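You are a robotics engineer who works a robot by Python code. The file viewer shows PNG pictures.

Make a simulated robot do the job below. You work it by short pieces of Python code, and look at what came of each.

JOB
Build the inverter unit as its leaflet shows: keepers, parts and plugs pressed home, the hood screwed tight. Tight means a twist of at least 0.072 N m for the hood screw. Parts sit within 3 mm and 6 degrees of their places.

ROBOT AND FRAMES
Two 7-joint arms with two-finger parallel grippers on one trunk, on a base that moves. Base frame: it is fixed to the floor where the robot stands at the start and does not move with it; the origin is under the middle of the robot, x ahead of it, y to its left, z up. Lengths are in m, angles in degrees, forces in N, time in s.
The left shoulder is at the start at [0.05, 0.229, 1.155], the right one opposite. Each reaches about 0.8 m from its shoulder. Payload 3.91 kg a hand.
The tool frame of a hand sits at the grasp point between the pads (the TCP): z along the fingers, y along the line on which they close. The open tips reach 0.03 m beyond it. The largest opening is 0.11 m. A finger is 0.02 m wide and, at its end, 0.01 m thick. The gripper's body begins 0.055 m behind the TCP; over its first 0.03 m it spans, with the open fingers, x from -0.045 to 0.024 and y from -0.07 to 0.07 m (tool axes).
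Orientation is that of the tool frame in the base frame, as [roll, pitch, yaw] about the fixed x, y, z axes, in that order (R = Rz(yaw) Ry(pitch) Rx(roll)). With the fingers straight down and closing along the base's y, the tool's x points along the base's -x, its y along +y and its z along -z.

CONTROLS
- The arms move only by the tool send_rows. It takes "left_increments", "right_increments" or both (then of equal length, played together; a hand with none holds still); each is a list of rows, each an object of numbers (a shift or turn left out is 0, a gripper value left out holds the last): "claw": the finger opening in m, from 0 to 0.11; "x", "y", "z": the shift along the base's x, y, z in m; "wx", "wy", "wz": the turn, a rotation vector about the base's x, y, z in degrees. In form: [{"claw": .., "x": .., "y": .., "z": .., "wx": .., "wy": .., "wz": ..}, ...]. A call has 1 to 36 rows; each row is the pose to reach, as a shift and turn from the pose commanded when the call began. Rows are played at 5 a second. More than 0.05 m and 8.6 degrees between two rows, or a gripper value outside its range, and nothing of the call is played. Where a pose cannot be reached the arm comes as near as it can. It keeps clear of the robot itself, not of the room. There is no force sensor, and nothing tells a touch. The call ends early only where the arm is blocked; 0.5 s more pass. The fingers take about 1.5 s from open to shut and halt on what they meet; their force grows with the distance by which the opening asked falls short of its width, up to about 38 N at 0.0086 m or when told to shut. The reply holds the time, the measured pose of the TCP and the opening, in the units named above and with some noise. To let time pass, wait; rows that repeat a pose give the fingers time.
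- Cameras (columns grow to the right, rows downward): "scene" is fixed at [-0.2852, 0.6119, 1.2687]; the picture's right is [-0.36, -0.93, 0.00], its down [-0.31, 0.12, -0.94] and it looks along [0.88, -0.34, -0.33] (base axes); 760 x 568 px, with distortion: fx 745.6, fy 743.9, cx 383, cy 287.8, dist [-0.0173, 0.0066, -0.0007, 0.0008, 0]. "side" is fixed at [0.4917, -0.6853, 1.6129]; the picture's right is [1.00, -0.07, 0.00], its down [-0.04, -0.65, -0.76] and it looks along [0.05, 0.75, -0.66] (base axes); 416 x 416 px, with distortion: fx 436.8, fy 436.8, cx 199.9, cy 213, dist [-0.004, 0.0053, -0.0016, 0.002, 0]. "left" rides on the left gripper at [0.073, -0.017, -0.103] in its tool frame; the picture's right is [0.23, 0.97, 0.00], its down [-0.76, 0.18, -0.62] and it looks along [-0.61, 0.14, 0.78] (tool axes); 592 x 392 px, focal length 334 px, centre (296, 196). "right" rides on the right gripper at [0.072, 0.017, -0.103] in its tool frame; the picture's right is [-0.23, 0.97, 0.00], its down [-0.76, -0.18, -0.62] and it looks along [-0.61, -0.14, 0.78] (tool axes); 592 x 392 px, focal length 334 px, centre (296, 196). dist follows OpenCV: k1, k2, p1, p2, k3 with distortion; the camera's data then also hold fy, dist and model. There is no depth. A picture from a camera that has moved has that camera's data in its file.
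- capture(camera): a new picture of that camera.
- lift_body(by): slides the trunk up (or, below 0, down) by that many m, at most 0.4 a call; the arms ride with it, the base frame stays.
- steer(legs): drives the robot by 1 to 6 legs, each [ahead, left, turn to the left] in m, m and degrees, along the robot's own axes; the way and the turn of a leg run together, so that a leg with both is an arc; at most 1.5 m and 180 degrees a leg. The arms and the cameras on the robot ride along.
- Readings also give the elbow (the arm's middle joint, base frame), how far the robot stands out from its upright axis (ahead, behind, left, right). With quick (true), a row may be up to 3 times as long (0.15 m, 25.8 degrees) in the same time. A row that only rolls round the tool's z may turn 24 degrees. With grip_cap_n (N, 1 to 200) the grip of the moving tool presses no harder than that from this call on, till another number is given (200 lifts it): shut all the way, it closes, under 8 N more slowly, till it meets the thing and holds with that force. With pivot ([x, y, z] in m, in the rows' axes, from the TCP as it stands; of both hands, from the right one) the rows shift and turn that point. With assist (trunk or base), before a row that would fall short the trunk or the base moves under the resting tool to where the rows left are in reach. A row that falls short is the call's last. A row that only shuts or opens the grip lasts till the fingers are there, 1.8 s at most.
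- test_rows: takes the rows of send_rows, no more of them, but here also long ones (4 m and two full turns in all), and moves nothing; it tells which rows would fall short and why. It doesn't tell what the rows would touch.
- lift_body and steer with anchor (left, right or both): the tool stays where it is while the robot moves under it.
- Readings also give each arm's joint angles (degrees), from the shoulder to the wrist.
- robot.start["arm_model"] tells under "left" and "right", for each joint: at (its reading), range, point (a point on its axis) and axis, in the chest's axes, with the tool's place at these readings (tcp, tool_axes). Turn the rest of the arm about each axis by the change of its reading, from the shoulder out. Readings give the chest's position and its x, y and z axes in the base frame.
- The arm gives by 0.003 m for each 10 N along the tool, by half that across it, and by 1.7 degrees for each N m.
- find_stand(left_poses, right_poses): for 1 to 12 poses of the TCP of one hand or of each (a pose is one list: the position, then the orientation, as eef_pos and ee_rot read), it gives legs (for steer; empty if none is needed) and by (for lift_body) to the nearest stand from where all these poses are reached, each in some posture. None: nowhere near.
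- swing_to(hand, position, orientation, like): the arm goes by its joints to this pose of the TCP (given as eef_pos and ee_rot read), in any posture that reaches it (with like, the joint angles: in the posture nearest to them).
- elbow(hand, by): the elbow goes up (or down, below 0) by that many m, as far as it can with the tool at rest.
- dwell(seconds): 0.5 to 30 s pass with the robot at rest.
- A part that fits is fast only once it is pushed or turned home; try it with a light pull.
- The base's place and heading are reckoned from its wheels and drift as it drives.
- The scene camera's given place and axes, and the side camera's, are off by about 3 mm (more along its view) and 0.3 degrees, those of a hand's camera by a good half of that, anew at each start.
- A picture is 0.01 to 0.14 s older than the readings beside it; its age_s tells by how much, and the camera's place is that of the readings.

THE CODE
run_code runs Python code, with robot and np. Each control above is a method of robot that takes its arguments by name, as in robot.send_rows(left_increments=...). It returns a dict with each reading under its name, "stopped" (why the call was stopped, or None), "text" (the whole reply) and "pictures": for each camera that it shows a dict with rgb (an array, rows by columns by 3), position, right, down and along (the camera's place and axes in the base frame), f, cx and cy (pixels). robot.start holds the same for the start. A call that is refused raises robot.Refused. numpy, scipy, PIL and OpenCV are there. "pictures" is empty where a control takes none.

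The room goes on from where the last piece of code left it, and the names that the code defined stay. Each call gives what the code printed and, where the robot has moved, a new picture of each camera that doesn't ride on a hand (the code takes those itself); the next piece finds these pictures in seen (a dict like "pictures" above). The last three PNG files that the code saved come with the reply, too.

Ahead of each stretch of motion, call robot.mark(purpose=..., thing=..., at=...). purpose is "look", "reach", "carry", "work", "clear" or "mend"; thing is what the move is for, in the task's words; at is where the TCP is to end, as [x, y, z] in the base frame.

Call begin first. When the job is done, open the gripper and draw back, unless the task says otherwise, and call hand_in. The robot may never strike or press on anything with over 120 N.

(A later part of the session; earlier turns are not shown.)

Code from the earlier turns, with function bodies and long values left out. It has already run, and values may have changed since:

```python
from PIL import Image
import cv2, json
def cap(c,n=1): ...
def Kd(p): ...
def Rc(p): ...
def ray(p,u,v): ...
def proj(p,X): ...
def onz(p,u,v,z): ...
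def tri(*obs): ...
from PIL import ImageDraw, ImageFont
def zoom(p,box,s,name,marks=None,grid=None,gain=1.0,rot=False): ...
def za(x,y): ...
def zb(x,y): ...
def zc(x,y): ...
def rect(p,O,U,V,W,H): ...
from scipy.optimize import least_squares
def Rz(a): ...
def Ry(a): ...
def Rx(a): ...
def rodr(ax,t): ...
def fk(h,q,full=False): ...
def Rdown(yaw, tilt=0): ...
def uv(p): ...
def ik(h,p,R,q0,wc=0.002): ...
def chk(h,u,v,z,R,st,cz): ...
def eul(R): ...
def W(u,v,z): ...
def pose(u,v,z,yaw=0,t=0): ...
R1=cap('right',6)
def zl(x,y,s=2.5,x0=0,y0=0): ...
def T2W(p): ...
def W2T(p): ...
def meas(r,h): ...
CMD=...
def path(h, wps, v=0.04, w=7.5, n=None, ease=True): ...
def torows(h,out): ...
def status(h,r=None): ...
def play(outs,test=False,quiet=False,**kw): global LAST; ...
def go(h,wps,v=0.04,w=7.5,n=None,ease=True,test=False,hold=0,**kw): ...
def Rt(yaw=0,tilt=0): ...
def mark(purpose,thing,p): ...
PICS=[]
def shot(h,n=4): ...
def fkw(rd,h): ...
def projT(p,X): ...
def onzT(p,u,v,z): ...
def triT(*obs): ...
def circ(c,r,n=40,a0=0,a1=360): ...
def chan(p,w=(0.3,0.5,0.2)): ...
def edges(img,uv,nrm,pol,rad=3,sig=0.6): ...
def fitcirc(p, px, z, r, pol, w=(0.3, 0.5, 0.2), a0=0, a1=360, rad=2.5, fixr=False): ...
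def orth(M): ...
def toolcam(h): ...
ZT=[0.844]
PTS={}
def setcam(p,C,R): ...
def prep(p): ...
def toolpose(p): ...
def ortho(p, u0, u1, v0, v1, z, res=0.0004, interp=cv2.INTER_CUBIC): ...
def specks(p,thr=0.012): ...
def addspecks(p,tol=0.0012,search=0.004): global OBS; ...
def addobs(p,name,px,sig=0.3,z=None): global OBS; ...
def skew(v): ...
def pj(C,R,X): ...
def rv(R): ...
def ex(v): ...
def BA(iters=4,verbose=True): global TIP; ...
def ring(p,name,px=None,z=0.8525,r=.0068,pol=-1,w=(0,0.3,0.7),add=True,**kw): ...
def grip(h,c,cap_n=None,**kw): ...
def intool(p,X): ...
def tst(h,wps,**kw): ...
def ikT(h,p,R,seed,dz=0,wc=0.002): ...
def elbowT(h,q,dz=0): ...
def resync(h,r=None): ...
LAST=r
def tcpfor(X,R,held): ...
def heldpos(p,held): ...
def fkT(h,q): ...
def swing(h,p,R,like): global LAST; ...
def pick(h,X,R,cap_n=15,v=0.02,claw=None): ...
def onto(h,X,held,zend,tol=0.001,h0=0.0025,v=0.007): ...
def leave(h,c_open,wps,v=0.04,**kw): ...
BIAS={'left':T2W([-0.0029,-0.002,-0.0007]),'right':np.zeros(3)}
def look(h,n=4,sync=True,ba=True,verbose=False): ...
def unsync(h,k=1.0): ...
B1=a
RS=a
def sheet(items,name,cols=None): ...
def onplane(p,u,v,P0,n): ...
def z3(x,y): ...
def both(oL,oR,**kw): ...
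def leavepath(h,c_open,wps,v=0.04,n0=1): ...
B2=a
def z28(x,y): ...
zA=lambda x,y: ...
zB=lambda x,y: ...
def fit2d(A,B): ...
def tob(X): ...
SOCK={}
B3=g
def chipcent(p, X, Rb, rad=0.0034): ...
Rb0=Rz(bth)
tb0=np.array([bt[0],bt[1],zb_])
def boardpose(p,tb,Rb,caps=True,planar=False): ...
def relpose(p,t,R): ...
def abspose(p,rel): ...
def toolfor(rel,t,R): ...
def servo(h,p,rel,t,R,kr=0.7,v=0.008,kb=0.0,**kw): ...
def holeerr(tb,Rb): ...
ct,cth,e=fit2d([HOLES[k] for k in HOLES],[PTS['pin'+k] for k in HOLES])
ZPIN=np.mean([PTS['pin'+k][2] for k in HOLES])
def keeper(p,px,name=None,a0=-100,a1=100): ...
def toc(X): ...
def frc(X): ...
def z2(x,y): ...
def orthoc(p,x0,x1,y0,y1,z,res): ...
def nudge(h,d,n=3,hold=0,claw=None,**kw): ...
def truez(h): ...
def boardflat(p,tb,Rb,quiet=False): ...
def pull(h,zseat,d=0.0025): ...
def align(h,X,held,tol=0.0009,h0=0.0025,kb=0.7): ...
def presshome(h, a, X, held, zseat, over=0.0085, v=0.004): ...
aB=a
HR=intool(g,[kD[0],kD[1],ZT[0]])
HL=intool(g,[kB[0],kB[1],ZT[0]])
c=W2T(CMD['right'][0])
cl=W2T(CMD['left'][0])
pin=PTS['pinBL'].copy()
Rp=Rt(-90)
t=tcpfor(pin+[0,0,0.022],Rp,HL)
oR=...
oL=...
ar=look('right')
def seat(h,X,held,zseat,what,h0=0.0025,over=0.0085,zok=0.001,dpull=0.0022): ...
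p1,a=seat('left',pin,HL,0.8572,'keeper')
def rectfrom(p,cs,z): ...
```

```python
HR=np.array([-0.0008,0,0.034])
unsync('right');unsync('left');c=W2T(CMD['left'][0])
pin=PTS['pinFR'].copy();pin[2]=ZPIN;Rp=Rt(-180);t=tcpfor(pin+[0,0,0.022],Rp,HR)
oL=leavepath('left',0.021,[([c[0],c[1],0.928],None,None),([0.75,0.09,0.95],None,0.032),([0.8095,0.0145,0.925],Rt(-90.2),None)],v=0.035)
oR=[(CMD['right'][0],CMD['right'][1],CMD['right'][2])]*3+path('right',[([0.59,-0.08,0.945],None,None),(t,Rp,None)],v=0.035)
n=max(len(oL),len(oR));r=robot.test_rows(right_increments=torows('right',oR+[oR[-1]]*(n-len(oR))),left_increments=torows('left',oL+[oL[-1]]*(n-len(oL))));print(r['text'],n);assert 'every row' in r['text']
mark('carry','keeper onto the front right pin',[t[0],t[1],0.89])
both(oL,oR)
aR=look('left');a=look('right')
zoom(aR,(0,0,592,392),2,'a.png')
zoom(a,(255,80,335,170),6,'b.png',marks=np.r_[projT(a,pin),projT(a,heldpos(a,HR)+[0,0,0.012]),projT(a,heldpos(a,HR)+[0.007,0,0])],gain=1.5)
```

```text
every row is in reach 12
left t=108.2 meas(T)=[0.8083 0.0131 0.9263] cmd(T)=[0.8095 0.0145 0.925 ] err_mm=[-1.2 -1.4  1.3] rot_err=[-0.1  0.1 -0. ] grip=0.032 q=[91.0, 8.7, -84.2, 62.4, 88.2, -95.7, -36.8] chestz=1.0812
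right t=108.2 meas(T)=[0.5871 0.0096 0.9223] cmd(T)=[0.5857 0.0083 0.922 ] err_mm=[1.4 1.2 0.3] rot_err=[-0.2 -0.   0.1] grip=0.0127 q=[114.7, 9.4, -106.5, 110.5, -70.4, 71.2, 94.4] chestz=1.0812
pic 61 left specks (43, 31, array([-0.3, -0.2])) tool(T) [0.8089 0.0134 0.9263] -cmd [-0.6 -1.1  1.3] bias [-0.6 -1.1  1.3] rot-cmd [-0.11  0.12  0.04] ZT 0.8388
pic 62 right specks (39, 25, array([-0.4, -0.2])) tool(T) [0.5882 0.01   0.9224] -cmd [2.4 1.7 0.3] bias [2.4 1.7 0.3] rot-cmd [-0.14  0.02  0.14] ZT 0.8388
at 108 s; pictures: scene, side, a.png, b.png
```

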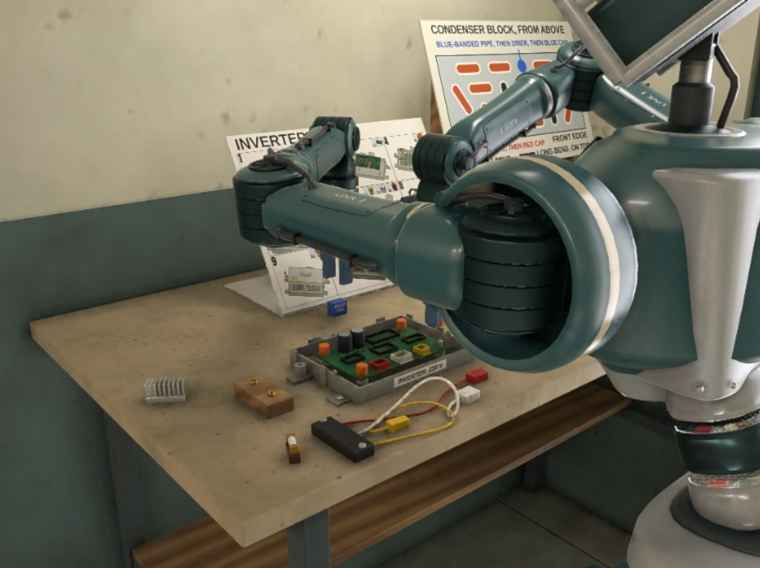

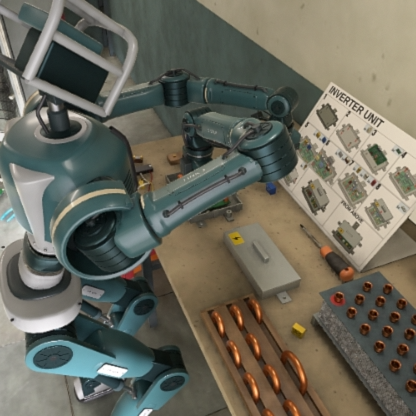

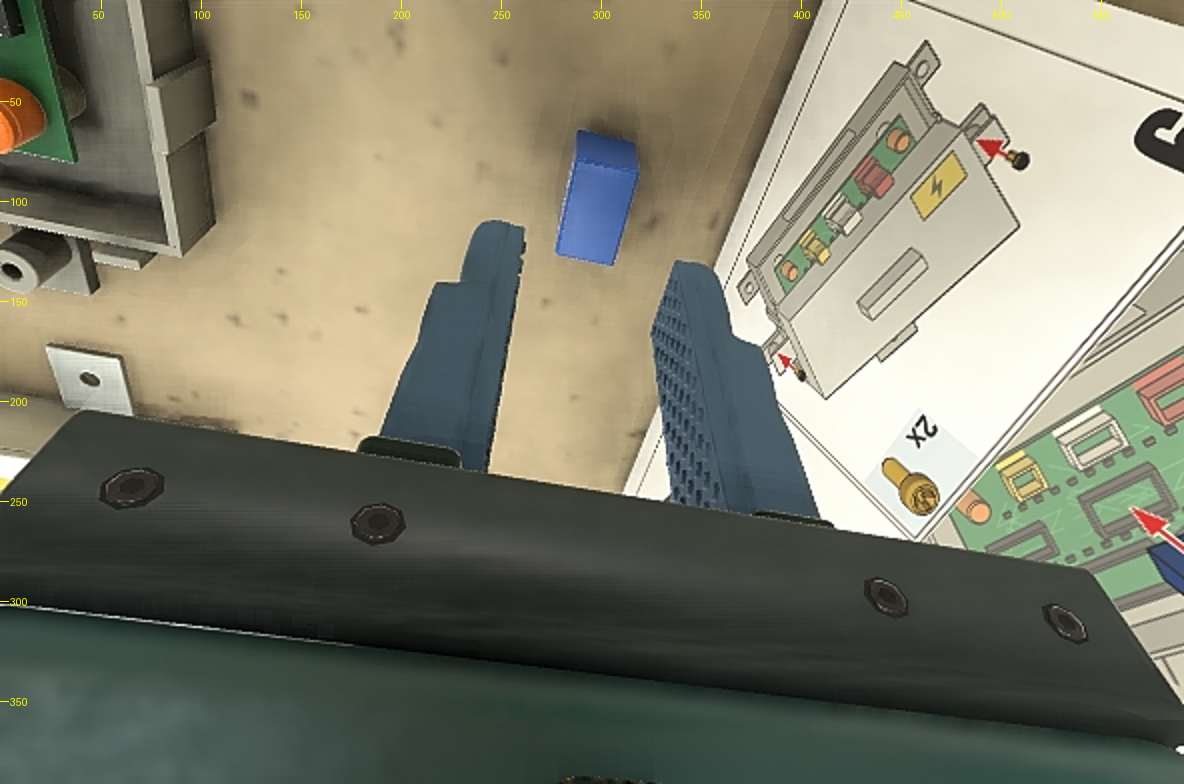

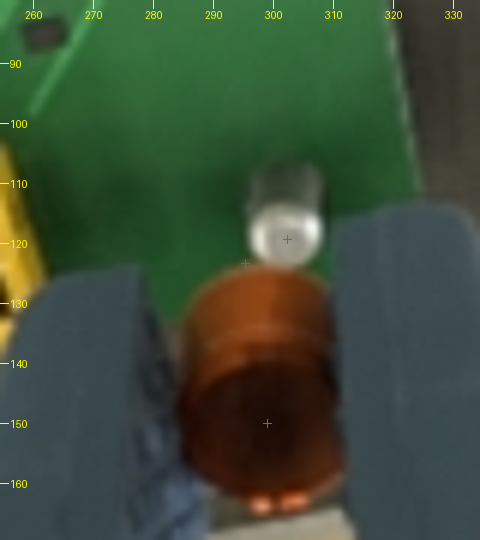

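```python
addobs(a,'pinFR',(302.0,119.3))
p1,a=seat('right',pin,HR,0.8572,'keeper')
sheet([(p,(255,100,335,180),4,dict(marks=projT(p,heldpos(p,HR)+[0,0,0.012]),gain=1.8)) for p in(p1,a)],'a.png')
p=PICS[47]
print(triT((p,143.7,158.2),(R1,220.7,101.5)),triT((p,126.3,143.7),(R1,229,110)),triT((p,169.2,137.5),(R1,205.3,113.5),(RS,213.8,10.2)))
Y=rectfrom(R1,[(220.7,101.5),(229,110),(213.5,122.2),(205.3,113.5)],0.859)
```

```text
pic 63 right specks (33, 26, array([0.8, 0. ])) tool(T) [0.5876 0.0079 0.9022] -cmd [ 1.8 -0.6 -0.3] bias [ 2.6 -0.  -0.2] rot-cmd [-0.21 -0.03  0.12] ZT 0.8389
off mm [ 1.86 -0.59  2.2 ]
pic 64 right specks (31, 22, array([ 0.3, -0.6])) tool(T) [0.5853 0.0099 0.9011] -cmd [-0.5  1.5 -0.4] bias [ 2.1  1.4 -0.6] rot-cmd [-0.21 -0.02  0.12] ZT 0.8389
off mm [-0.47  1.49  1.13]
right t=111.2 meas(T)=[0.5853 0.0086 0.8916] cmd(T)=[0.5857 0.0085 0.8827] err_mm=[-0.4  0.2  8.9] rot_err=[ 0.  -0.4  0.1] grip=0.0127 q=[112.0, 8.5, -109.7, 111.6, -74.8, 67.9, 96.6] chestz=1.0784
pic 65 right specks (24, 20, array([0.2, 0. ])) tool(T) [0.5857 0.0087 0.8915] -cmd [-0.   0.2  8.8] bias [2.1 1.7 8.2] rot-cmd [-0.05 -0.42  0.11] ZT 0.8389
seat: bottom [0.5852 0.0087 0.8575] load mm [-0.   0.2  8.8]
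right t=112.3 meas(T)=[0.5838 0.0079 0.8956] cmd(T)=[0.5857 0.0087 0.902 ] err_mm=[-1.9 -0.8 -6.4] rot_err=[-0.1 -0.3  0.1] grip=0.0127 q=[112.2, 8.8, -109.2, 111.7, -74.2, 68.3, 96.4] chestz=1.0802
pic 66 right specks (25, 21, array([1. , 0.6])) tool(T) [0.5855 0.0083 0.8947] -cmd [-0.3 -0.4 -7.3] bias [1.8 1.3 1. ] rot-cmd [-0.07 -0.17  0.11] ZT 0.8389
rose mm 3.15 of 2.2
(array([ 0.6152, -0.4071,  0.8608]), [0.0, 0.0]) (array([ 0.6266, -0.4018,  0.8604]), [0.0, 0.0]) (array([ 0.6248, -0.4289,  0.8609]), [0.2, 0.3, 0.4])
centre [ 0.6263 -0.416   0.859 ] e1 12.8 mm 24.1 deg, e2 24.1 mm -66.2 deg
at 112 s; pictures: scene, side, a.png
```

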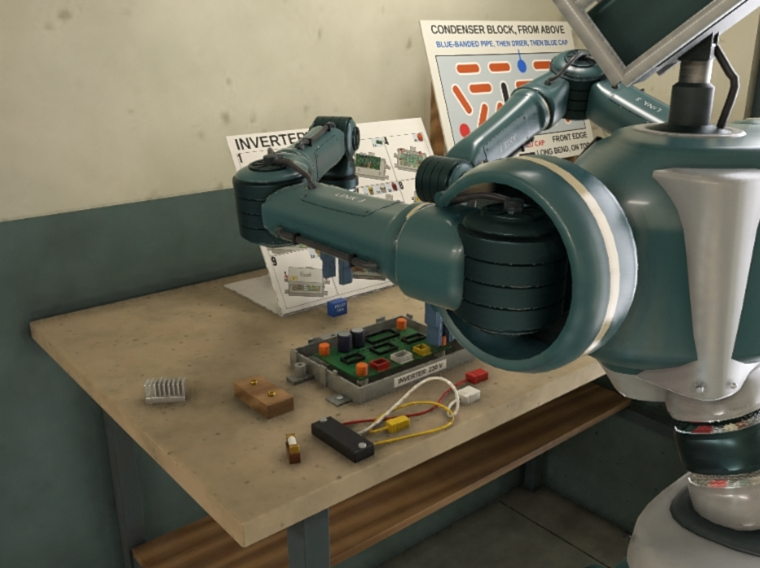

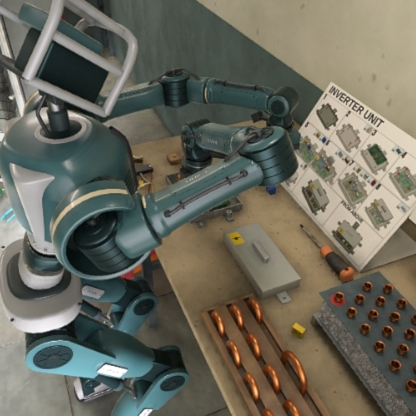

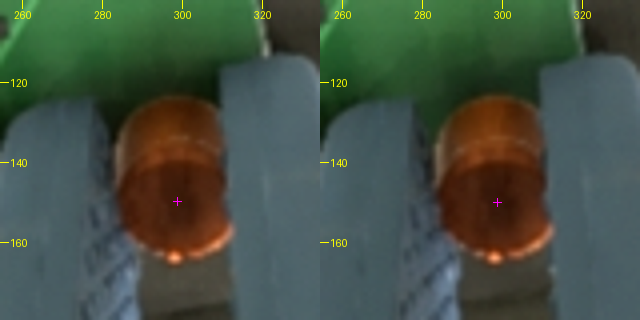

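```python
mark('mend','keeper that did not hold',[pin[0],pin[1],0.906])
go('right',[(tcpfor(pin+[0,0,0.005],toolpose(a)[1],HR),None,None)],v=0.006)
a=look('right');d=heldpos(a,HR)-pin;print(d*1000)
assert np.hypot(*d[:2])<0.0018
mark('work','press the keeper home',[pin[0],pin[1],0.891])
a,b0=presshome('right',a,pin,HR,0.8572,0.0095);p1=a
assert heldpos(a,HR)[2]<0.8582
a=pull('right',toolpose(a)[0][2],0.0018)
sheet([(p,(255,100,335,180),4,dict(marks=projT(p,heldpos(p,HR)+[0,0,0.012]),gain=1.8)) for p in(p1,a)],'a.png')
```

```text
right t=113.3 meas(T)=[0.5853 0.0079 0.9057] cmd(T)=[0.5856 0.0084 0.905 ] err_mm=[-0.4 -0.5  0.7] rot_err=[-0.2 -0.2  0.1] grip=0.0127 q=[113.1, 9.1, -108.0, 111.4, -72.8, 69.6, 95.8] chestz=1.0802
pic 67 right specks (30, 28, array([0.4, 0.6])) tool(T) [0.5856 0.0088 0.9053] -cmd [-0.1  0.4  0.3] bias [1.7 1.7 1.2] rot-cmd [-0.19 -0.12  0.11] ZT 0.8389
[-0.1279  0.341   5.2537]
right t=115.5 meas(T)=[0.5861 0.0075 0.892 ] cmd(T)=[0.5857 0.0084 0.8817] err_mm=[ 0.4 -0.9 10.3] rot_err=[ 0.3 -0.4 -0.1] grip=0.0126 q=[111.7, 8.8, -109.5, 111.8, -75.2, 67.8, 96.8] chestz=1.0805
pic 68 right specks (21, 19, array([0. , 0.3])) tool(T) [0.5856 0.0085 0.8913] -cmd [-0.1  0.   9.6] bias [ 1.6  1.7 10.8] rot-cmd [ 0.3  -0.41 -0.01] ZT 0.8389
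seat: bottom [0.585  0.0087 0.8573] load mm [-0.1  0.   9.6]
right t=116.6 meas(T)=[0.5852 0.008  0.894 ] cmd(T)=[0.5856 0.0085 0.9039] err_mm=[-0.4 -0.5 -9.9] rot_err=[ 0.1 -0.2  0. ] grip=0.0126 q=[112.4, 8.8, -109.7, 111.9, -74.3, 67.5, 96.5] chestz=1.0799
pic 69 right specks (25, 23, array([0.4, 0.1])) tool(T) [0.5853 0.0081 0.8934] -cmd [ -0.3  -0.4 -10.4] bias [1.3 1.3 0.3] rot-cmd [ 0.15 -0.16  0.06] ZT 0.8389
rose mm 2.14 of 1.8
at 117 s; pictures: scene, side, a.png
```

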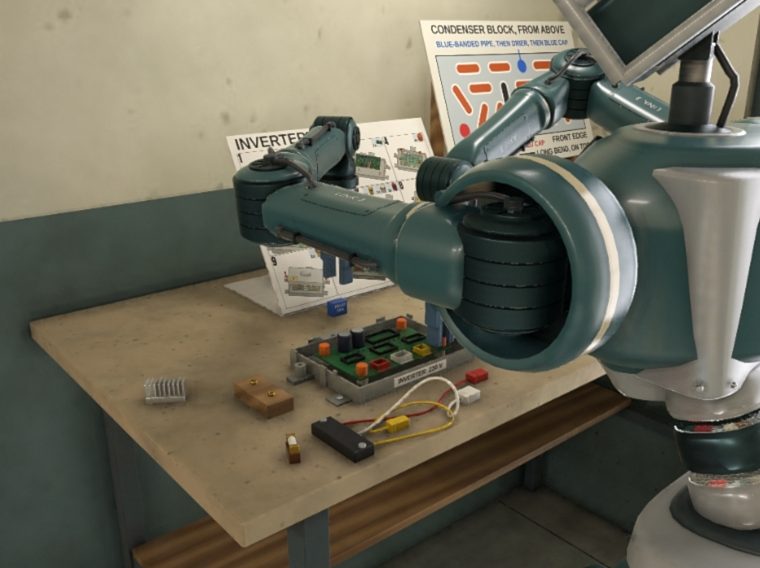

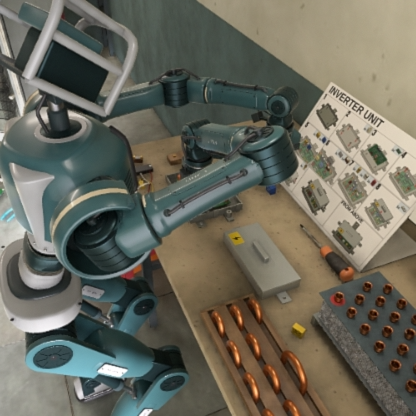

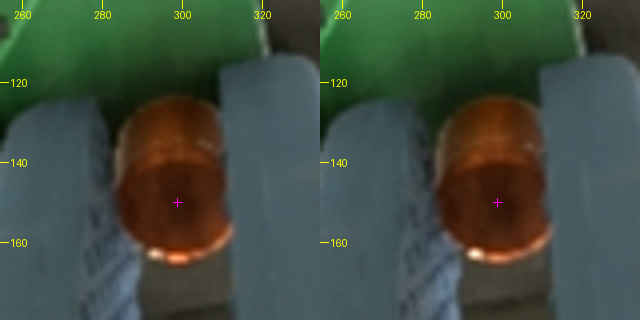

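```python
mark('mend','keeper that did not hold',[pin[0],pin[1],0.915])
t=tcpfor(pin+[0,0,0.016],toolpose(a)[1],HR)
go('right',[(t,None,None),(t-[0,0,0.012],None,None)],v=0.009)
a=look('right');d=heldpos(a,HR)-pin;print(d*1000)
assert np.hypot(*d[:2])<0.0018
mark('work','press the keeper home',[pin[0],pin[1],0.891])
a,b0=presshome('right',a,pin,HR,0.8572,0.0105,v=0.003);p1=a
assert heldpos(a,HR)[2]<0.8582
a=pull('right',toolpose(a)[0][2],0.0018)
sheet([(p,(255,100,335,180),4,dict(marks=projT(p,heldpos(p,HR)+[0,0,0.012]),gain=1.8)) for p in(p1,a)],'a.png')
```

```text
right t=118.1 meas(T)=[0.5837 0.0075 0.9053] cmd(T)=[0.5857 0.0082 0.904 ] err_mm=[-1.9 -0.8  1.3] rot_err=[-0.1  0.1  0. ] grip=0.0126 q=[113.3, 9.3, -108.5, 111.8, -72.7, 69.0, 95.9] chestz=1.08
pic 70 right specks (31, 25, array([0.6, 0.2])) tool(T) [0.5847 0.0072 0.9048] -cmd [-1.  -1.1  0.8] bias [0.4 0.2 1.2] rot-cmd [-0.05  0.09 -0.  ] ZT 0.8390
[-1.1371 -1.2117  4.8274]
right t=120.5 meas(T)=[0.5862 0.0084 0.8905] cmd(T)=[0.5858 0.0084 0.8807] err_mm=[0.4 0.1 9.8] rot_err=[ 0.  -0.2  0. ] grip=0.0127 q=[111.8, 8.5, -109.9, 111.4, -74.7, 67.7, 96.4] chestz=1.081
pic 71 right specks (22, 20, array([-1.1, -0.1])) tool(T) [0.5858 0.0087 0.8912] -cmd [-0.   0.3 10.5] bias [ 0.3  0.5 11.7] rot-cmd [ 0.02 -0.15  0.  ] ZT 0.8389
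seat: bottom [0.5851 0.0087 0.8572] load mm [-0.   0.3 10.5]
right t=121.4 meas(T)=[0.5863 0.0085 0.8902] cmd(T)=[0.5858 0.0087 0.9047] err_mm=[  0.5  -0.2 -14.5] rot_err=[-0.1 -0.1 -0.1] grip=0.0126 q=[111.9, 8.6, -109.7, 111.5, -74.5, 67.8, 96.4] chestz=1.0794
pic 72 right specks (20, 16, array([-0.7,  0.2])) tool(T) [0.586  0.0087 0.891 ] -cmd [  0.2   0.  -13.8] bias [ 0.5  0.5 -2.1] rot-cmd [-0.07 -0.    0.02] ZT 0.8389
rose mm -0.28 of 1.8
at 121 s; pictures: scene, side, a.png
```

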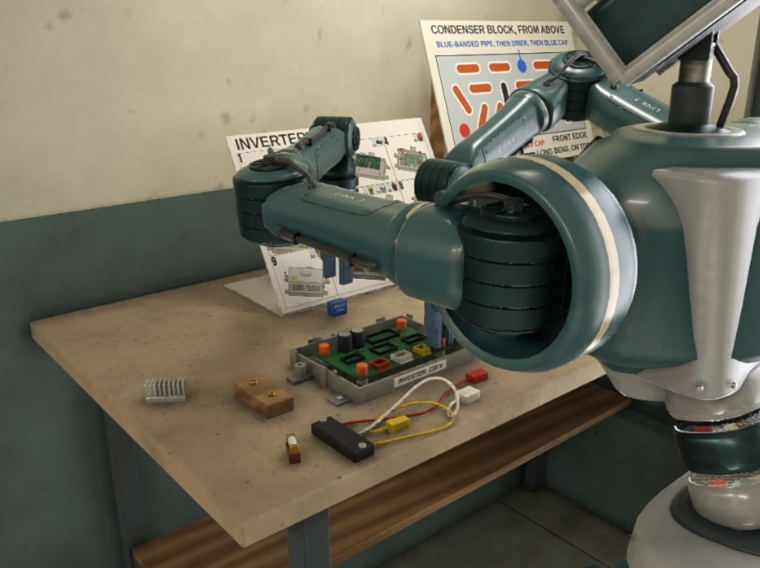

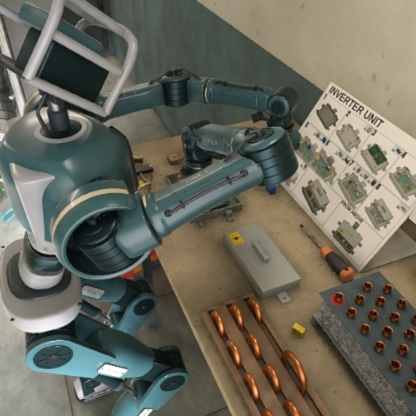

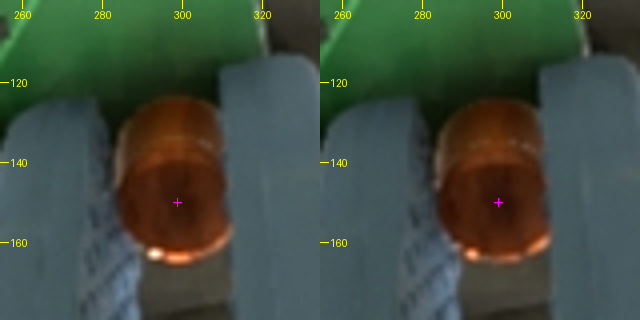

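```python
tc=toolcam('left');print(onz(tc,40,205,-0.055),onz(tc,543,283,-0.055))
Y=rectfrom(R1,[(220.7,101.5),(229,110),(213.5,122.2),(205.3,113.5)],0.8607);yc=Y.mean(0)
TBd,RBd=boardflat(PICS[62],np.array([ct[0],ct[1],0.857]),Rz(cth));boardflat(PICS[57],TBd,RBd);boardflat(PICS[48],TBd,RBd);boardflat(PICS[70],TBd,RBd)
Ry_=Rt(-156,-10);GY=tcpfor([yc[0],yc[1],ZT[0]+0.0105],Ry_,np.array([0,0,0.03]));print(GY)
for x,y,z in[(0.024,0.07,-0.055),(0.024,0.05,-0.055),(0.024,-0.07,-0.055),(0.073,0.017,-0.094)]: print(GY+W2T(Ry_@[x,y,z]))
qR=LAST['right_joint angles']
for tl in(-10,0):
    print(ikT('right',[0.622,0.128,0.897],Rt(-180.5,tl),qR),ikT('right',[0.622,0.128,0.935],Rt(-180.5,tl),qR))
```

```text
[ 0.0225 -0.0549 -0.055 ] [ 0.0232  0.0542 -0.055 ]
centre [ 0.6257 -0.4155  0.8607] e1 12.7 mm 24.1 deg, e2 24.0 mm -66.2 deg
board n 10 rms 0.07 [0.6251 0.0759 0.8568] -0.52
board n 10 rms 0.12 [0.6251 0.0756 0.857 ] -0.64
board n 3 rms 0.02 [0.6255 0.075  0.8561] -0.94
board n 21 rms 0.13 [0.6251 0.0762 0.857 ] -0.53
[ 0.6209 -0.4176  0.879 ]
[ 0.6623 -0.4758  0.9373]
[ 0.6541 -0.4575  0.9373]
[ 0.6053 -0.3479  0.9373]
[ 0.6786 -0.4105  0.9842]
(array([101.4625, -10.6558, -99.2605,  87.7306, -88.1557,  80.6752,  98.9562]), np.float64(1.1858468824190114e-05), np.float64(0.004701193829712446), np.float64(12.344161332538617)) (array([107.8834, -10.4432, -98.2818,  87.1684, -81.6679,  80.9069,  97.214 ]), np.float64(1.1777213149921722e-05), np.float64(0.004692537641841657), np.float64(12.556761922147434))
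(array([ 99.8881, -10.2828, -98.5157,  81.6272, -78.7684,  81.3788,  91.1867]), np.float64(1.2038116204341958e-05), np.float64(0.004797134925929823), np.float64(12.717229957386417)) (array([105.9952, -10.2147, -97.8702,  80.9806, -72.6283,  82.2131,  89.7653]), np.float64(1.2194682641825925e-05), np.float64(0.004915077030070545), np.float64(12.785292550622062))
at 121 s; pictures: none, as the robot has not moved
```

```python
def boxedges(t,R,dims):
    a,b,h=dims[0]/2,dims[1]/2,dims[2]
    V=np.array([[sx*a,sy*b,z] for z in(0,h) for sx,sy in((-1,-1),(1,-1),(1,1),(-1,1))])@R.T+t
    E=[(0,1),(1,2),(2,3),(3,0),(4,5),(5,6),(6,7),(7,4),(0,4),(1,5),(2,6),(3,7)]
    return V,E
def drawbox(p,boxes,box,s,gain=1.0,col=[(255,0,255),(0,255,255)]):
    im=zoom(p,box,s,'tmp.jpg',gain=gain);d=ImageDraw.Draw(im)
    for k,(t,R,dims) in enumerate(boxes):
        V,E=boxedges(t,R,dims);px=(projT(p,V)-box[:2]+0.5)*s
        for i,j in E:
            for f0 in(0,0.8): d.line([tuple(px[i]+(px[j]-px[i])*f0),tuple(px[i]+(px[j]-px[i])*(f0+0.2))],fill=col[k%2])
    return im
def tile(ims,name):
    S=Image.new('RGB',(sum(i.width for i in ims),max(i.height for i in ims)));x=0
    for i in ims: S.paste(i,(x,0));x+=i.width
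    S.save(name)
Q=rectfrom(aR,[z2(575,160),z2(638,171),z2(614,266),z2(556,255)],ZT[0]+0.022);rc=np.array([0.8098,0.0141,ZT[0]])
unsync('right');unsync('left',0.7);c=W2T(CMD['right'][0])
mark('reach','yellow capacitor and relay',GY)
oR=leavepath('right',0.021,[([c[0],c[1],0.925],None,None),([0.60,-0.2,0.965],Rt(-168,-5),0.036),([GY[0]-0.012,GY[1]+0.005,0.96],Ry_,None),([GY[0]-0.005,GY[1],0.925],Ry_,None)])
oL=path('left',[([rc[0],rc[1],ZT[0]+0.041],Rt(-90.2),None)],v=0.008)
both(oL,oR)
ar=look('right');a=look('left')
tile([drawbox(ar,[(np.r_[yc[:2],ZT[0]],Rz(24),(0.0125,0.024,0.022))],(255,60,345,160),6,gain=1.2),drawbox(a,[(rc,Rz(-0.2),(0.016,0.027,0.022))],(250,95,340,205),6,gain=1.5)],'a.png')
```

```text
centre [0.8095 0.0139 0.8609] e1 16.4 mm 2.1 deg, e2 27.4 mm -89.0 deg
left t=125.0 meas(T)=[0.8099 0.0155 0.8791] cmd(T)=[0.8098 0.0141 0.8799] err_mm=[ 0.1  1.4 -0.8] rot_err=[-0.1  0.2 -0.2] grip=0.032 q=[86.2, 9.1, -85.7, 62.6, 85.1, -91.5, -37.4] chestz=1.0824
right t=125.0 meas(T)=[ 0.6158 -0.4164  0.9247] cmd(T)=[ 0.6159 -0.4176  0.925 ] err_mm=[-0.1  1.2 -0.3] rot_err=[-0.17  0.14  0.08] grip=0.035 q=[119.0, 92.7, -112.1, 121.0, -88.5, 86.8, 4.9] chestz=1.0824
pic 73 right specks (42, 25, array([ 0.6, -0.6])) tool(T) [ 0.6166 -0.4166  0.9254] -cmd [0.6 1.  0.4] bias [0.6 1.  0.4] rot-cmd [-0.16  0.16  0.05] ZT 0.8389
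pic 74 left specks (31, 19, array([-0.3, -0.4])) tool(T) [0.8103 0.0158 0.8793] -cmd [ 0.5  1.7 -0.6] bias [ 0.3  1.3 -0.2] rot-cmd [-0.14  0.15 -0.14] ZT 0.8389
at 125 s; pictures: scene, side, a.png
```

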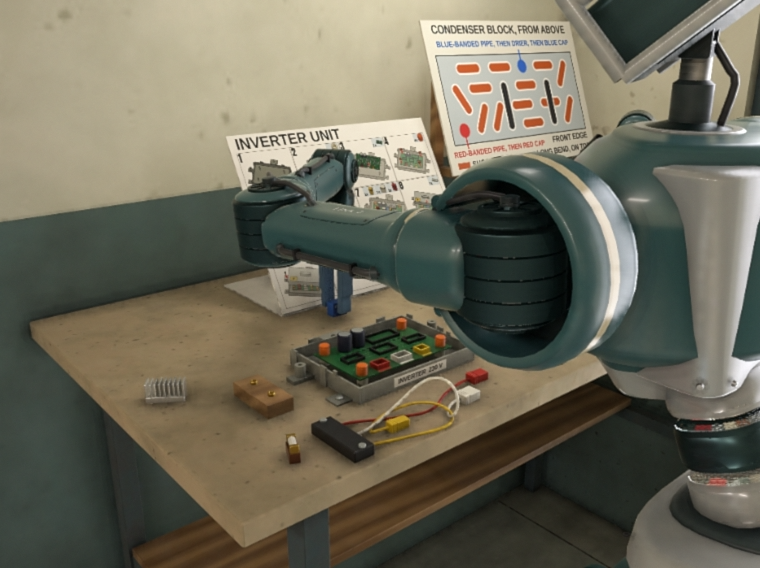

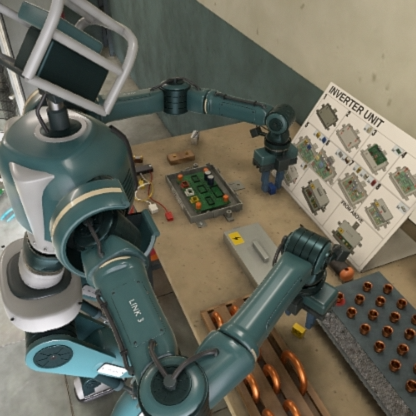

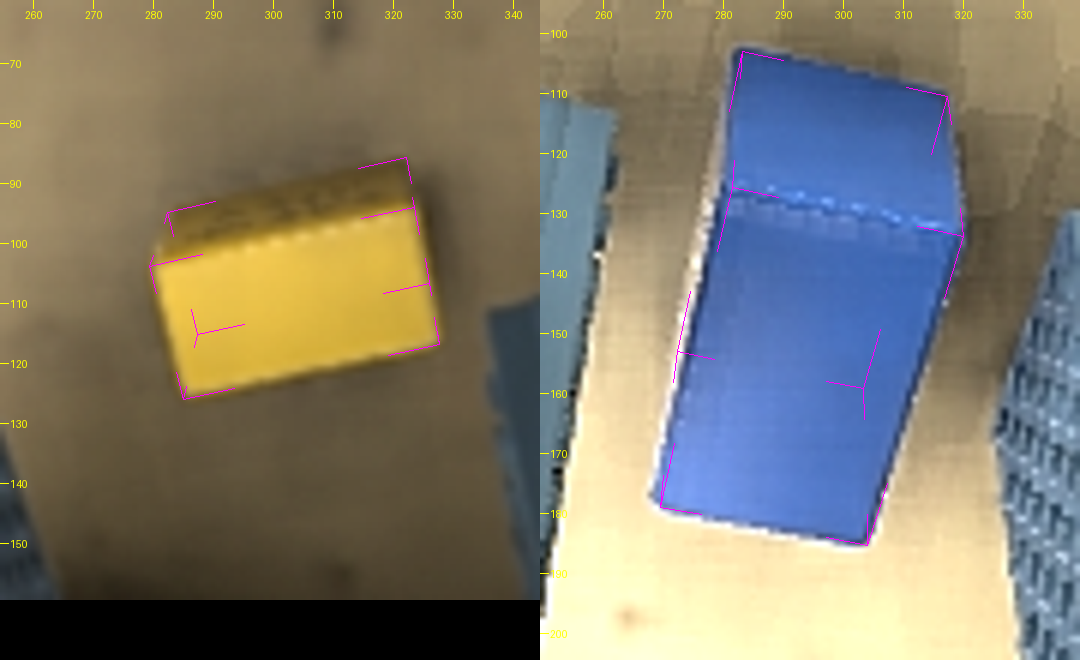

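```python
unsync('right',0.6)
go('right',[(GY,Ry_,None)],v=0.012)
g=look('right');assert np.abs(BIAS['right']).max()<0.003
both([(CMD['left'][0],CMD['left'][1],0.0)],[(CMD['right'][0],CMD['right'][1],0.0)],grip_cap_n=38)
def heldbox(p,c,yaw,y0):
    # part stands on the bench at c; the pads centre it and square it to the closing line
    t,R=relpose(p,np.array(c,float),Rz(yaw));t[1]=y0
    k=np.argmax(np.abs(R[1,:2]));e=np.array([0,np.sign(R[1,k]),0.]);d=np.cross(R[:,k],e);R=ex(d)@R
    return t,R
g=look('right');RELR=heldbox(g,np.r_[yc[:2],ZT[0]],24,0.0)
a=look('left');RELL=heldbox(a,rc,-0.2,-0.0002);print(RELR[0],RELL[0])
DY=(0.0125,0.024,0.022);DRl=(0.0168,0.0276,0.022)
tile([drawbox(g,[(*abspose(g,RELR),DY)],(255,100,345,200),6,gain=1.6),drawbox(a,[(*abspose(a,RELL),DRl)],(250,95,340,205),6,gain=1.6)],'a.png')
```

```text
right t=126.5 meas(T)=[ 0.6229 -0.4165  0.8781] cmd(T)=[ 0.6209 -0.4176  0.879 ] err_mm=[ 2.   1.1 -0.9] rot_err=[-0.17  0.14  0.08] grip=0.035 q=[113.1, 92.2, -115.8, 120.2, -93.0, 78.3, 4.7] chestz=1.0824
pic 75 right specks (14, 9, array([-1.2, -0.9])) tool(T) [ 0.6214 -0.4172  0.8782] -cmd [ 0.5  0.4 -0.8] bias [ 0.7  0.8 -0.6] rot-cmd [-0.22  0.21  0.05] ZT 0.8390
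left t=127.3 meas(T)=[0.8097 0.0154 0.879 ] cmd(T)=[0.8103 0.0158 0.8793] err_mm=[-0.6 -0.4 -0.3] rot_err=[-0.1  0.2 -0.2] grip=0.0157 q=[86.2, 9.1, -85.7, 62.6, 85.1, -91.5, -37.4] chestz=1.0824
right t=127.3 meas(T)=[ 0.6228 -0.4165  0.8781] cmd(T)=[ 0.6214 -0.4172  0.8782] err_mm=[ 1.4  0.7 -0.1] rot_err=[-0.17  0.14  0.08] grip=0.0229 q=[113.1, 92.2, -115.8, 120.2, -93.0, 78.3, 4.7] chestz=1.0824
pic 76 right specks (20, 15, array([-0.9, -0.8])) tool(T) [ 0.6216 -0.4171  0.8784] -cmd [0.2 0.  0.2] bias [ 0.9  0.8 -0.5] rot-cmd [-0.2   0.18  0.05] ZT 0.8391
pic 77 left specks (25, 22, array([-0.1, -0.4])) tool(T) [0.8104 0.0159 0.8794] -cmd [0.1 0.1 0.1] bias [ 0.4  1.4 -0.1] rot-cmd [-0.12  0.14 -0.19] ZT 0.8391
[-0.0022  0.      0.0394] [-0.0017 -0.0002  0.0405]
at 127 s; pictures: scene, side, a.png
```

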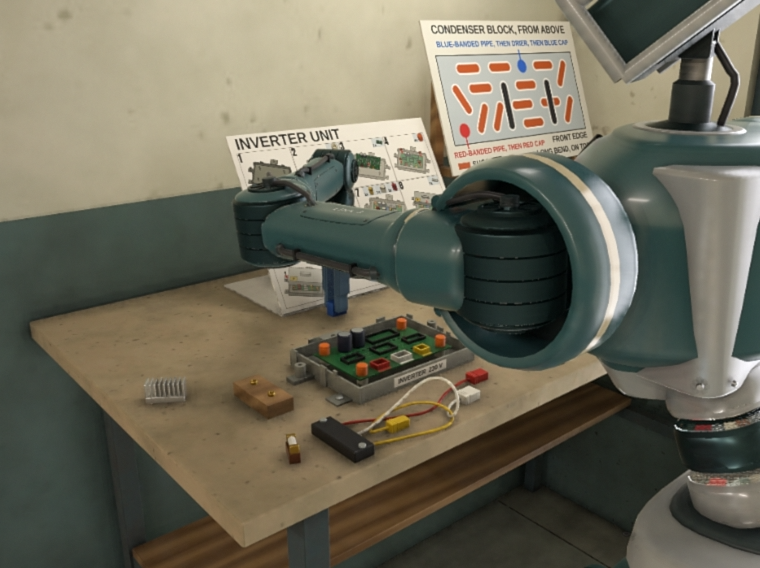

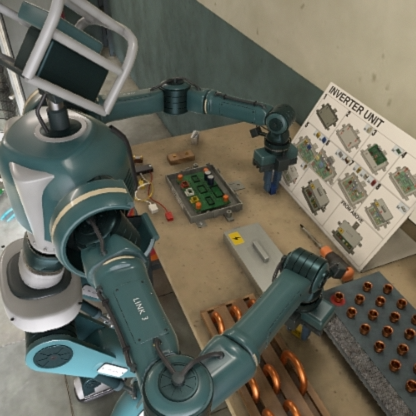

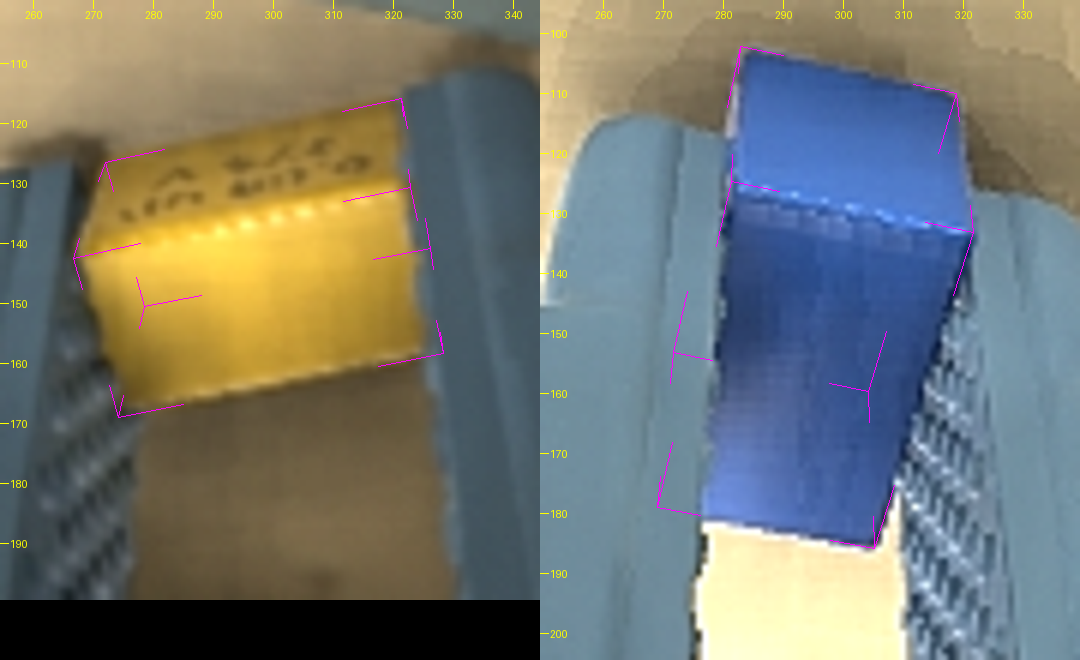

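```python
VB=[(p,)+boardflat(p,tb0,Rb0,True) for p in(B1,B2,B3)]+[(PICS[i],)+boardflat(PICS[i],np.array([ct[0],ct[1],0.857]),Rz(cth),True) for i in(36,40,43,46,57,59,62,70,72)]
TBd=np.mean([v[1] for v in VB[4:]],0);ybd=np.mean([np.degrees(rv(v[2]))[2] for v in VB[4:]]);RBd=Rz(ybd);print(TBd,ybd,np.std([v[1] for v in VB[4:]],0))
def fingermask(p):
    f=p['rgb'].astype(float);m=(f[...,2]>f[...,0]*1.12+4)&(f[...,2]>f[...,1]*0.98);m|=(f[...,0]>f[...,1]*1.4)&(f[...,1]>f[...,2]*1.3)
    return cv2.dilate(m.astype(np.uint8),np.ones((7,7)))>0
def sockpts(x,C):
    cu,cv,a,b,w,h=x;P=[];N=[]
    for ax,sg in((0,1),(0,-1),(1,1),(1,-1)):
        for inner in(0,1):
            half=np.array([a,b])+(0 if inner else w);n=np.zeros(3);n[ax]=sg
            for t in np.linspace(-0.6,0.6,5):
                X=np.array([cu,cv,0.]);X[ax]+=sg*half[ax];X[1-ax]+=t*[a,b][1-ax]
                facing=(C[ax]-X[ax])*sg>0
                X[2]=(h if facing else 0) if inner else (0 if facing else h)
                P.append(X);N.append(-n if inner else n)
    return np.array(P),np.array(N)
def fitsock(x0,views,usemask=True):
    x=np.array(x0,float)
    for it in range(3):
        data=[]
        for p,tb,Rb in views:
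            C=Rb.T@(W2T(p['position'])-tb);P,N=sockpts(x,C);u=projT(p,tb+P@Rb.T);T_=np.cross(N,[0,0,1.])
            if not(3<u[:,0].mean()<588 and 3<u[:,1].mean()<230): continue
            tg=projT(p,tb+(P+T_*1e-3)@Rb.T)-u;nr=np.c_[tg[:,1],-tg[:,0]];nr/=np.linalg.norm(nr,axis=1)[:,None];nr*=np.sign((nr*(projT(p,tb+(P+N*1e-3)@Rb.T)-u)).sum(1))[:,None]
            f=p['rgb'].astype(float);e,st=edges((f[...,1]-f[...,0])/(f[...,1].clip(30)*0+1),u,nr,1,2.0 if it==0 else 1.3)
            ui=np.clip(np.round(u).astype(int),0,[591,391]);ok=(st>3)&(u.min(1)>3)&(u[:,0]<588)
            if usemask: ok&=~fingermask(p)[ui[:,1],ui[:,0]]
            data.append((p,tb,Rb,C,e,nr,ok))
        def f(x): return np.concatenate([(((projT(p,tb+sockpts(x,C)[0]@Rb.T)-e)*nr).sum(1))[ok] for p,tb,Rb,C,e,nr,ok in data])
        s=least_squares(f,x,loss='cauchy',f_scale=0.4,x_scale=1e-3);x=s.x
    print('n',len(s.fun),'med',np.median(np.abs(s.fun)).round(2),'centre',(x[:2]*1000).round(2),'inner',(x[2:4]*2000).round(2),'wall',round(x[4]*1000,2),'h',round(x[5]*1000,2));return x
SK={}
for n,a_,b_,h_ in[('cap',6.6,12.4,5),('relay',8.7,14.3,5),('fuse',6.2,14.4,5),('sink',10.3,23.6,5),('red',6,8.5,8),('white',6,10,8),('yellow',6,6.8,8)]:
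    print(n,end=' ');SK[n]=fitsock([SOCK[n][0]-0.0003,SOCK[n][1],a_/1000,b_/1000,0.002,h_/1000],VB)
```

```text
Traceback (most recent call last):
  File "code79", line 2, in <module>
    VB=[(p,)+boardflat(p,tb0,Rb0,True) for p in(B1,B2,B3)]+[(PICS[i],)+boardflat(PICS[i],np.array([ct[0],ct[1],0.857]),Rz(cth),True) for i in(36,40,43,46,57,59,62,70,72)]
             ~~~~~~~~~^^^^^^^^^^^^^^^^
  File "code62", line 9, in boardflat
    s=least_squares(lambda x:(projT(p,tb+x[:3]+Xs@(Rz(x[3])@Rb).T)-us).ravel(),np.zeros(4),loss='soft_l1',f_scale=0.4,x_scale=[1e-3]*3+[0.5]);tb=tb+s.x[:3];Rb=Rz(s.x[3])@Rb
  File "code62", line 9, in <lambda>
    s=least_squares(lambda x:(projT(p,tb+x[:3]+Xs@(Rz(x[3])@Rb).T)-us).ravel(),np.zeros(4),loss='soft_l1',f_scale=0.4,x_scale=[1e-3]*3+[0.5]);tb=tb+s.x[:3];Rb=Rz(s.x[3])@Rb
                                               ~~^~~~~~~~~~~~~~~~
ValueError: matmul: Input operand 1 has a mismatch in its core dimension 0, with gufunc signature (n?,k),(k,m?)->(n?,m?) (size 3 is different from 0)
at 127 s; pictures: none, as the robot has not moved
```

```python
vb2=boardflat(B2,tb0,Rb0)
VB=[(B1,)+vb2,(B2,)+vb2,(B3,)+boardflat(B3,tb0,Rb0)]+[(PICS[i],)+boardflat(PICS[i],np.array([ct[0],ct[1],0.857]),Rz(cth),True) for i in(36,40,43,46,57,59,62,70,72)]
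TBd=np.mean([v[1] for v in VB[4:]],0);ybd=np.mean([np.degrees(rv(v[2]))[2] for v in VB[4:]]);RBd=Rz(ybd);print(TBd,ybd,np.std([v[1] for v in VB[4:]],0))
def fingermask(p):
    f=p['rgb'].astype(float);m=(f[...,2]>f[...,0]*1.12+4)&(f[...,2]>f[...,1]*0.98);m|=(f[...,0]>f[...,1]*1.4)&(f[...,1]>f[...,2]*1.4)&(f[...,0]<f[...,1]*2.6)
    return cv2.dilate(m.astype(np.uint8),np.ones((7,7)))>0
def sockpts(x,C):
    cu,cv,a,b,w,h=x;P=[];N=[]
    for ax,sg in((0,1),(0,-1),(1,1),(1,-1)):
        for inner in(0,1):
            half=np.array([a,b])+(0 if inner else w);n=np.zeros(3);n[ax]=sg
            for t in np.linspace(-0.6,0.6,5):
                X=np.array([cu,cv,0.]);X[ax]+=sg*half[ax];X[1-ax]+=t*[a,b][1-ax]
                facing=(C[ax]-X[ax])*sg>0
                X[2]=(h if facing else 0) if inner else (0 if facing else h)
                P.append(X);N.append(-n if inner else n)
    return np.array(P),np.array(N)
def fitsock(x0,views,skipfront=False):
    x=np.array(x0,float)
    for it in range(3):
        data=[]
        for p,tb,Rb in views:
            C=Rb.T@(W2T(p['position'])-tb);P,N=sockpts(x,C);u=projT(p,tb+P@Rb.T);T_=np.cross(N,[0,0,1.])
            if not(3<u[:,0].mean()<588 and 3<u[:,1].mean()<230): continue
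            tg=projT(p,tb+(P+T_*1e-3)@Rb.T)-u;nr=np.c_[tg[:,1],-tg[:,0]];nr/=np.linalg.norm(nr,axis=1)[:,None];nr*=np.sign((nr*(projT(p,tb+(P+N*1e-3)@Rb.T)-u)).sum(1))[:,None]
            f=p['rgb'].astype(float);e,st=edges((f[...,1]-f[...,0]).clip(0),u,nr,1,2.0 if it==0 else 1.3)
            ui=np.clip(np.round(u).astype(int),0,[591,391]);ok=(st>3)&(u.min(1)>3)&(u[:,0]<588)
            ok&=~fingermask(p)[ui[:,1],ui[:,0]]
            if skipfront: ok[10:15]=False
            data.append((p,tb,Rb,C,e,nr,ok))
        def f(x): return np.concatenate([(((projT(p,tb+sockpts(x,C)[0]@Rb.T)-e)*nr).sum(1))[ok] for p,tb,Rb,C,e,nr,ok in data])
        s=least_squares(f,x,loss='cauchy',f_scale=0.4,x_scale=1e-3);x=s.x
    print('n',len(s.fun),'med',np.median(np.abs(s.fun)).round(2),'centre',(x[:2]*1000).round(2),'inner',(x[2:4]*2000).round(2),'wall',round(x[4]*1000,2),'h',round(x[5]*1000,2));return x
SK={}
for n,a_,b_,h_ in[('cap',6.6,12.4,5),('relay',8.7,14.3,5),('fuse',6.2,14.4,5),('sink',10.3,23.6,5),('red',6,8.5,8),('white',6,10,8),('yellow',6,6.8,8)]:
    print(n,end=' ');SK[n]=fitsock([SOCK[n][0]-0.0003,SOCK[n][1],a_/1000,b_/1000,0.002,h_/1000],VB,h_==8)
```

```text
board n 12 rms 0.0 [0.8465 0.2308 0.8408] 2.27
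board n 14 rms 0.12 [0.8465 0.2308 0.841 ] 2.29
[0.6251 0.0759 0.8572] -0.5305390878441261 [0.0001 0.0002 0.0002]
cap n 319 med 0.2 centre [ 0.19 52.38] inner [14.1  25.11] wall 1.7 h 5.33
relay n 312 med 0.21 centre [-0.79  0.15] inner [18.07 29.14] wall 1.8 h 5.11
fuse n 307 med 0.22 centre [ -0.77 -54.01] inner [12.98 29.22] wall 1.61 h 5.61
sink n 168 med 0.2 centre [ 34.34 -24.  ] inner [21.04 47.15] wall 1.9 h 4.95
red n 28 med 0.14 centre [  6.44 189.53] inner [ -77.77 -289.81] wall 5.84 h 4.8
white n 207 med 0.23 centre [-37.17   0.21] inner [11.24 19.6 ] wall 2.63 h 7.2
yellow n 164 med 0.19 centre [-37.32 -36.04] inner [10.68 11.55] wall 3.17 h 7.46
at 127 s; pictures: none, as the robot has not moved
```

```python
SK['red']=np.array([-0.0373,0.0372,0.0057,0.0082,0.0024,0.0075])
def sockpose(n,dz,tb=None,Rb=None):
    tb=TBd if tb is None else tb;Rb=RBd if Rb is None else Rb
    return tb+Rb@np.array([SK[n][0],SK[n][1],dz]),Rb
unsync('right');unsync('left');c=W2T(CMD['right'][0]);cl=W2T(CMD['left'][0])
t,R=toolfor(RELL,*sockpose('relay',0.017))
oL=path('left',[([cl[0]-0.002,cl[1],0.925],None,None),([0.72,0.04,0.955],None,None),([t[0]+0.004,t[1],0.94],R,None),(t,R,None)],v=0.03)
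oR=path('right',[([c[0]-0.004,c[1],0.925],None,None),([0.61,-0.36,0.965],None,None),([0.60,-0.22,0.965],Rt(-180.5,-10),None)],v=0.03)
mark('carry','relay into its socket',[t[0],t[1],0.898])
both(oL,oR)
ar=look('right');a=look('left');tb,Rb=boardflat(a,TBd,RBd)
def sockbox(n,tb,Rb): return (sockpose(n,0,tb,Rb)[0],Rb,(SK[n][2]*2,SK[n][3]*2,SK[n][5]))
DRl=(0.017,0.028,0.022);DY=(0.0128,0.024,0.022)
tile([drawbox(a,[(*abspose(a,RELL),DRl),sockbox('relay',tb,Rb)],(250,75,340,205),7,gain=1.5),drawbox(ar,[(*abspose(ar,RELR),DY)],(255,100,345,200),5,gain=1.3)],'a.png')
```

```text
left t=129.9 meas(T)=[0.6229 0.0801 0.9155] cmd(T)=[0.6245 0.0778 0.9147] err_mm=[-1.6  2.2  0.8] rot_err=[0.02 0.2  0.13] grip=0.0157 q=[87.6, 34.6, -82.4, 118.5, 91.4, -96.3, -6.8] chestz=1.0798
right t=129.9 meas(T)=[ 0.6015 -0.219   0.9661] cmd(T)=[ 0.6   -0.22   0.965] err_mm=[1.5 1.  1.1] rot_err=[0.  0.4 0.1] grip=0.0229 q=[125.5, 58.1, -112.0, 134.9, -80.2, 81.0, 74.2] chestz=1.0798
pic 78 right specks (45, 34, array([-0.5, -0.5])) tool(T) [ 0.6003 -0.2189  0.9649] -cmd [ 0.3  1.1 -0.1] bias [ 0.3  1.1 -0.1] rot-cmd [0.01 0.41 0.03] ZT 0.8392
pic 79 left specks (42, 40, array([-0.3, -0.2])) tool(T) [0.624  0.0796 0.9152] -cmd [-0.6  1.8  0.5] bias [-0.6  1.8  0.5] rot-cmd [0.01 0.16 0.13] ZT 0.8392
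board n 9 rms 0.06 [0.6253 0.0756 0.8571] -0.51
at 130 s; pictures: scene, side, a.png
```

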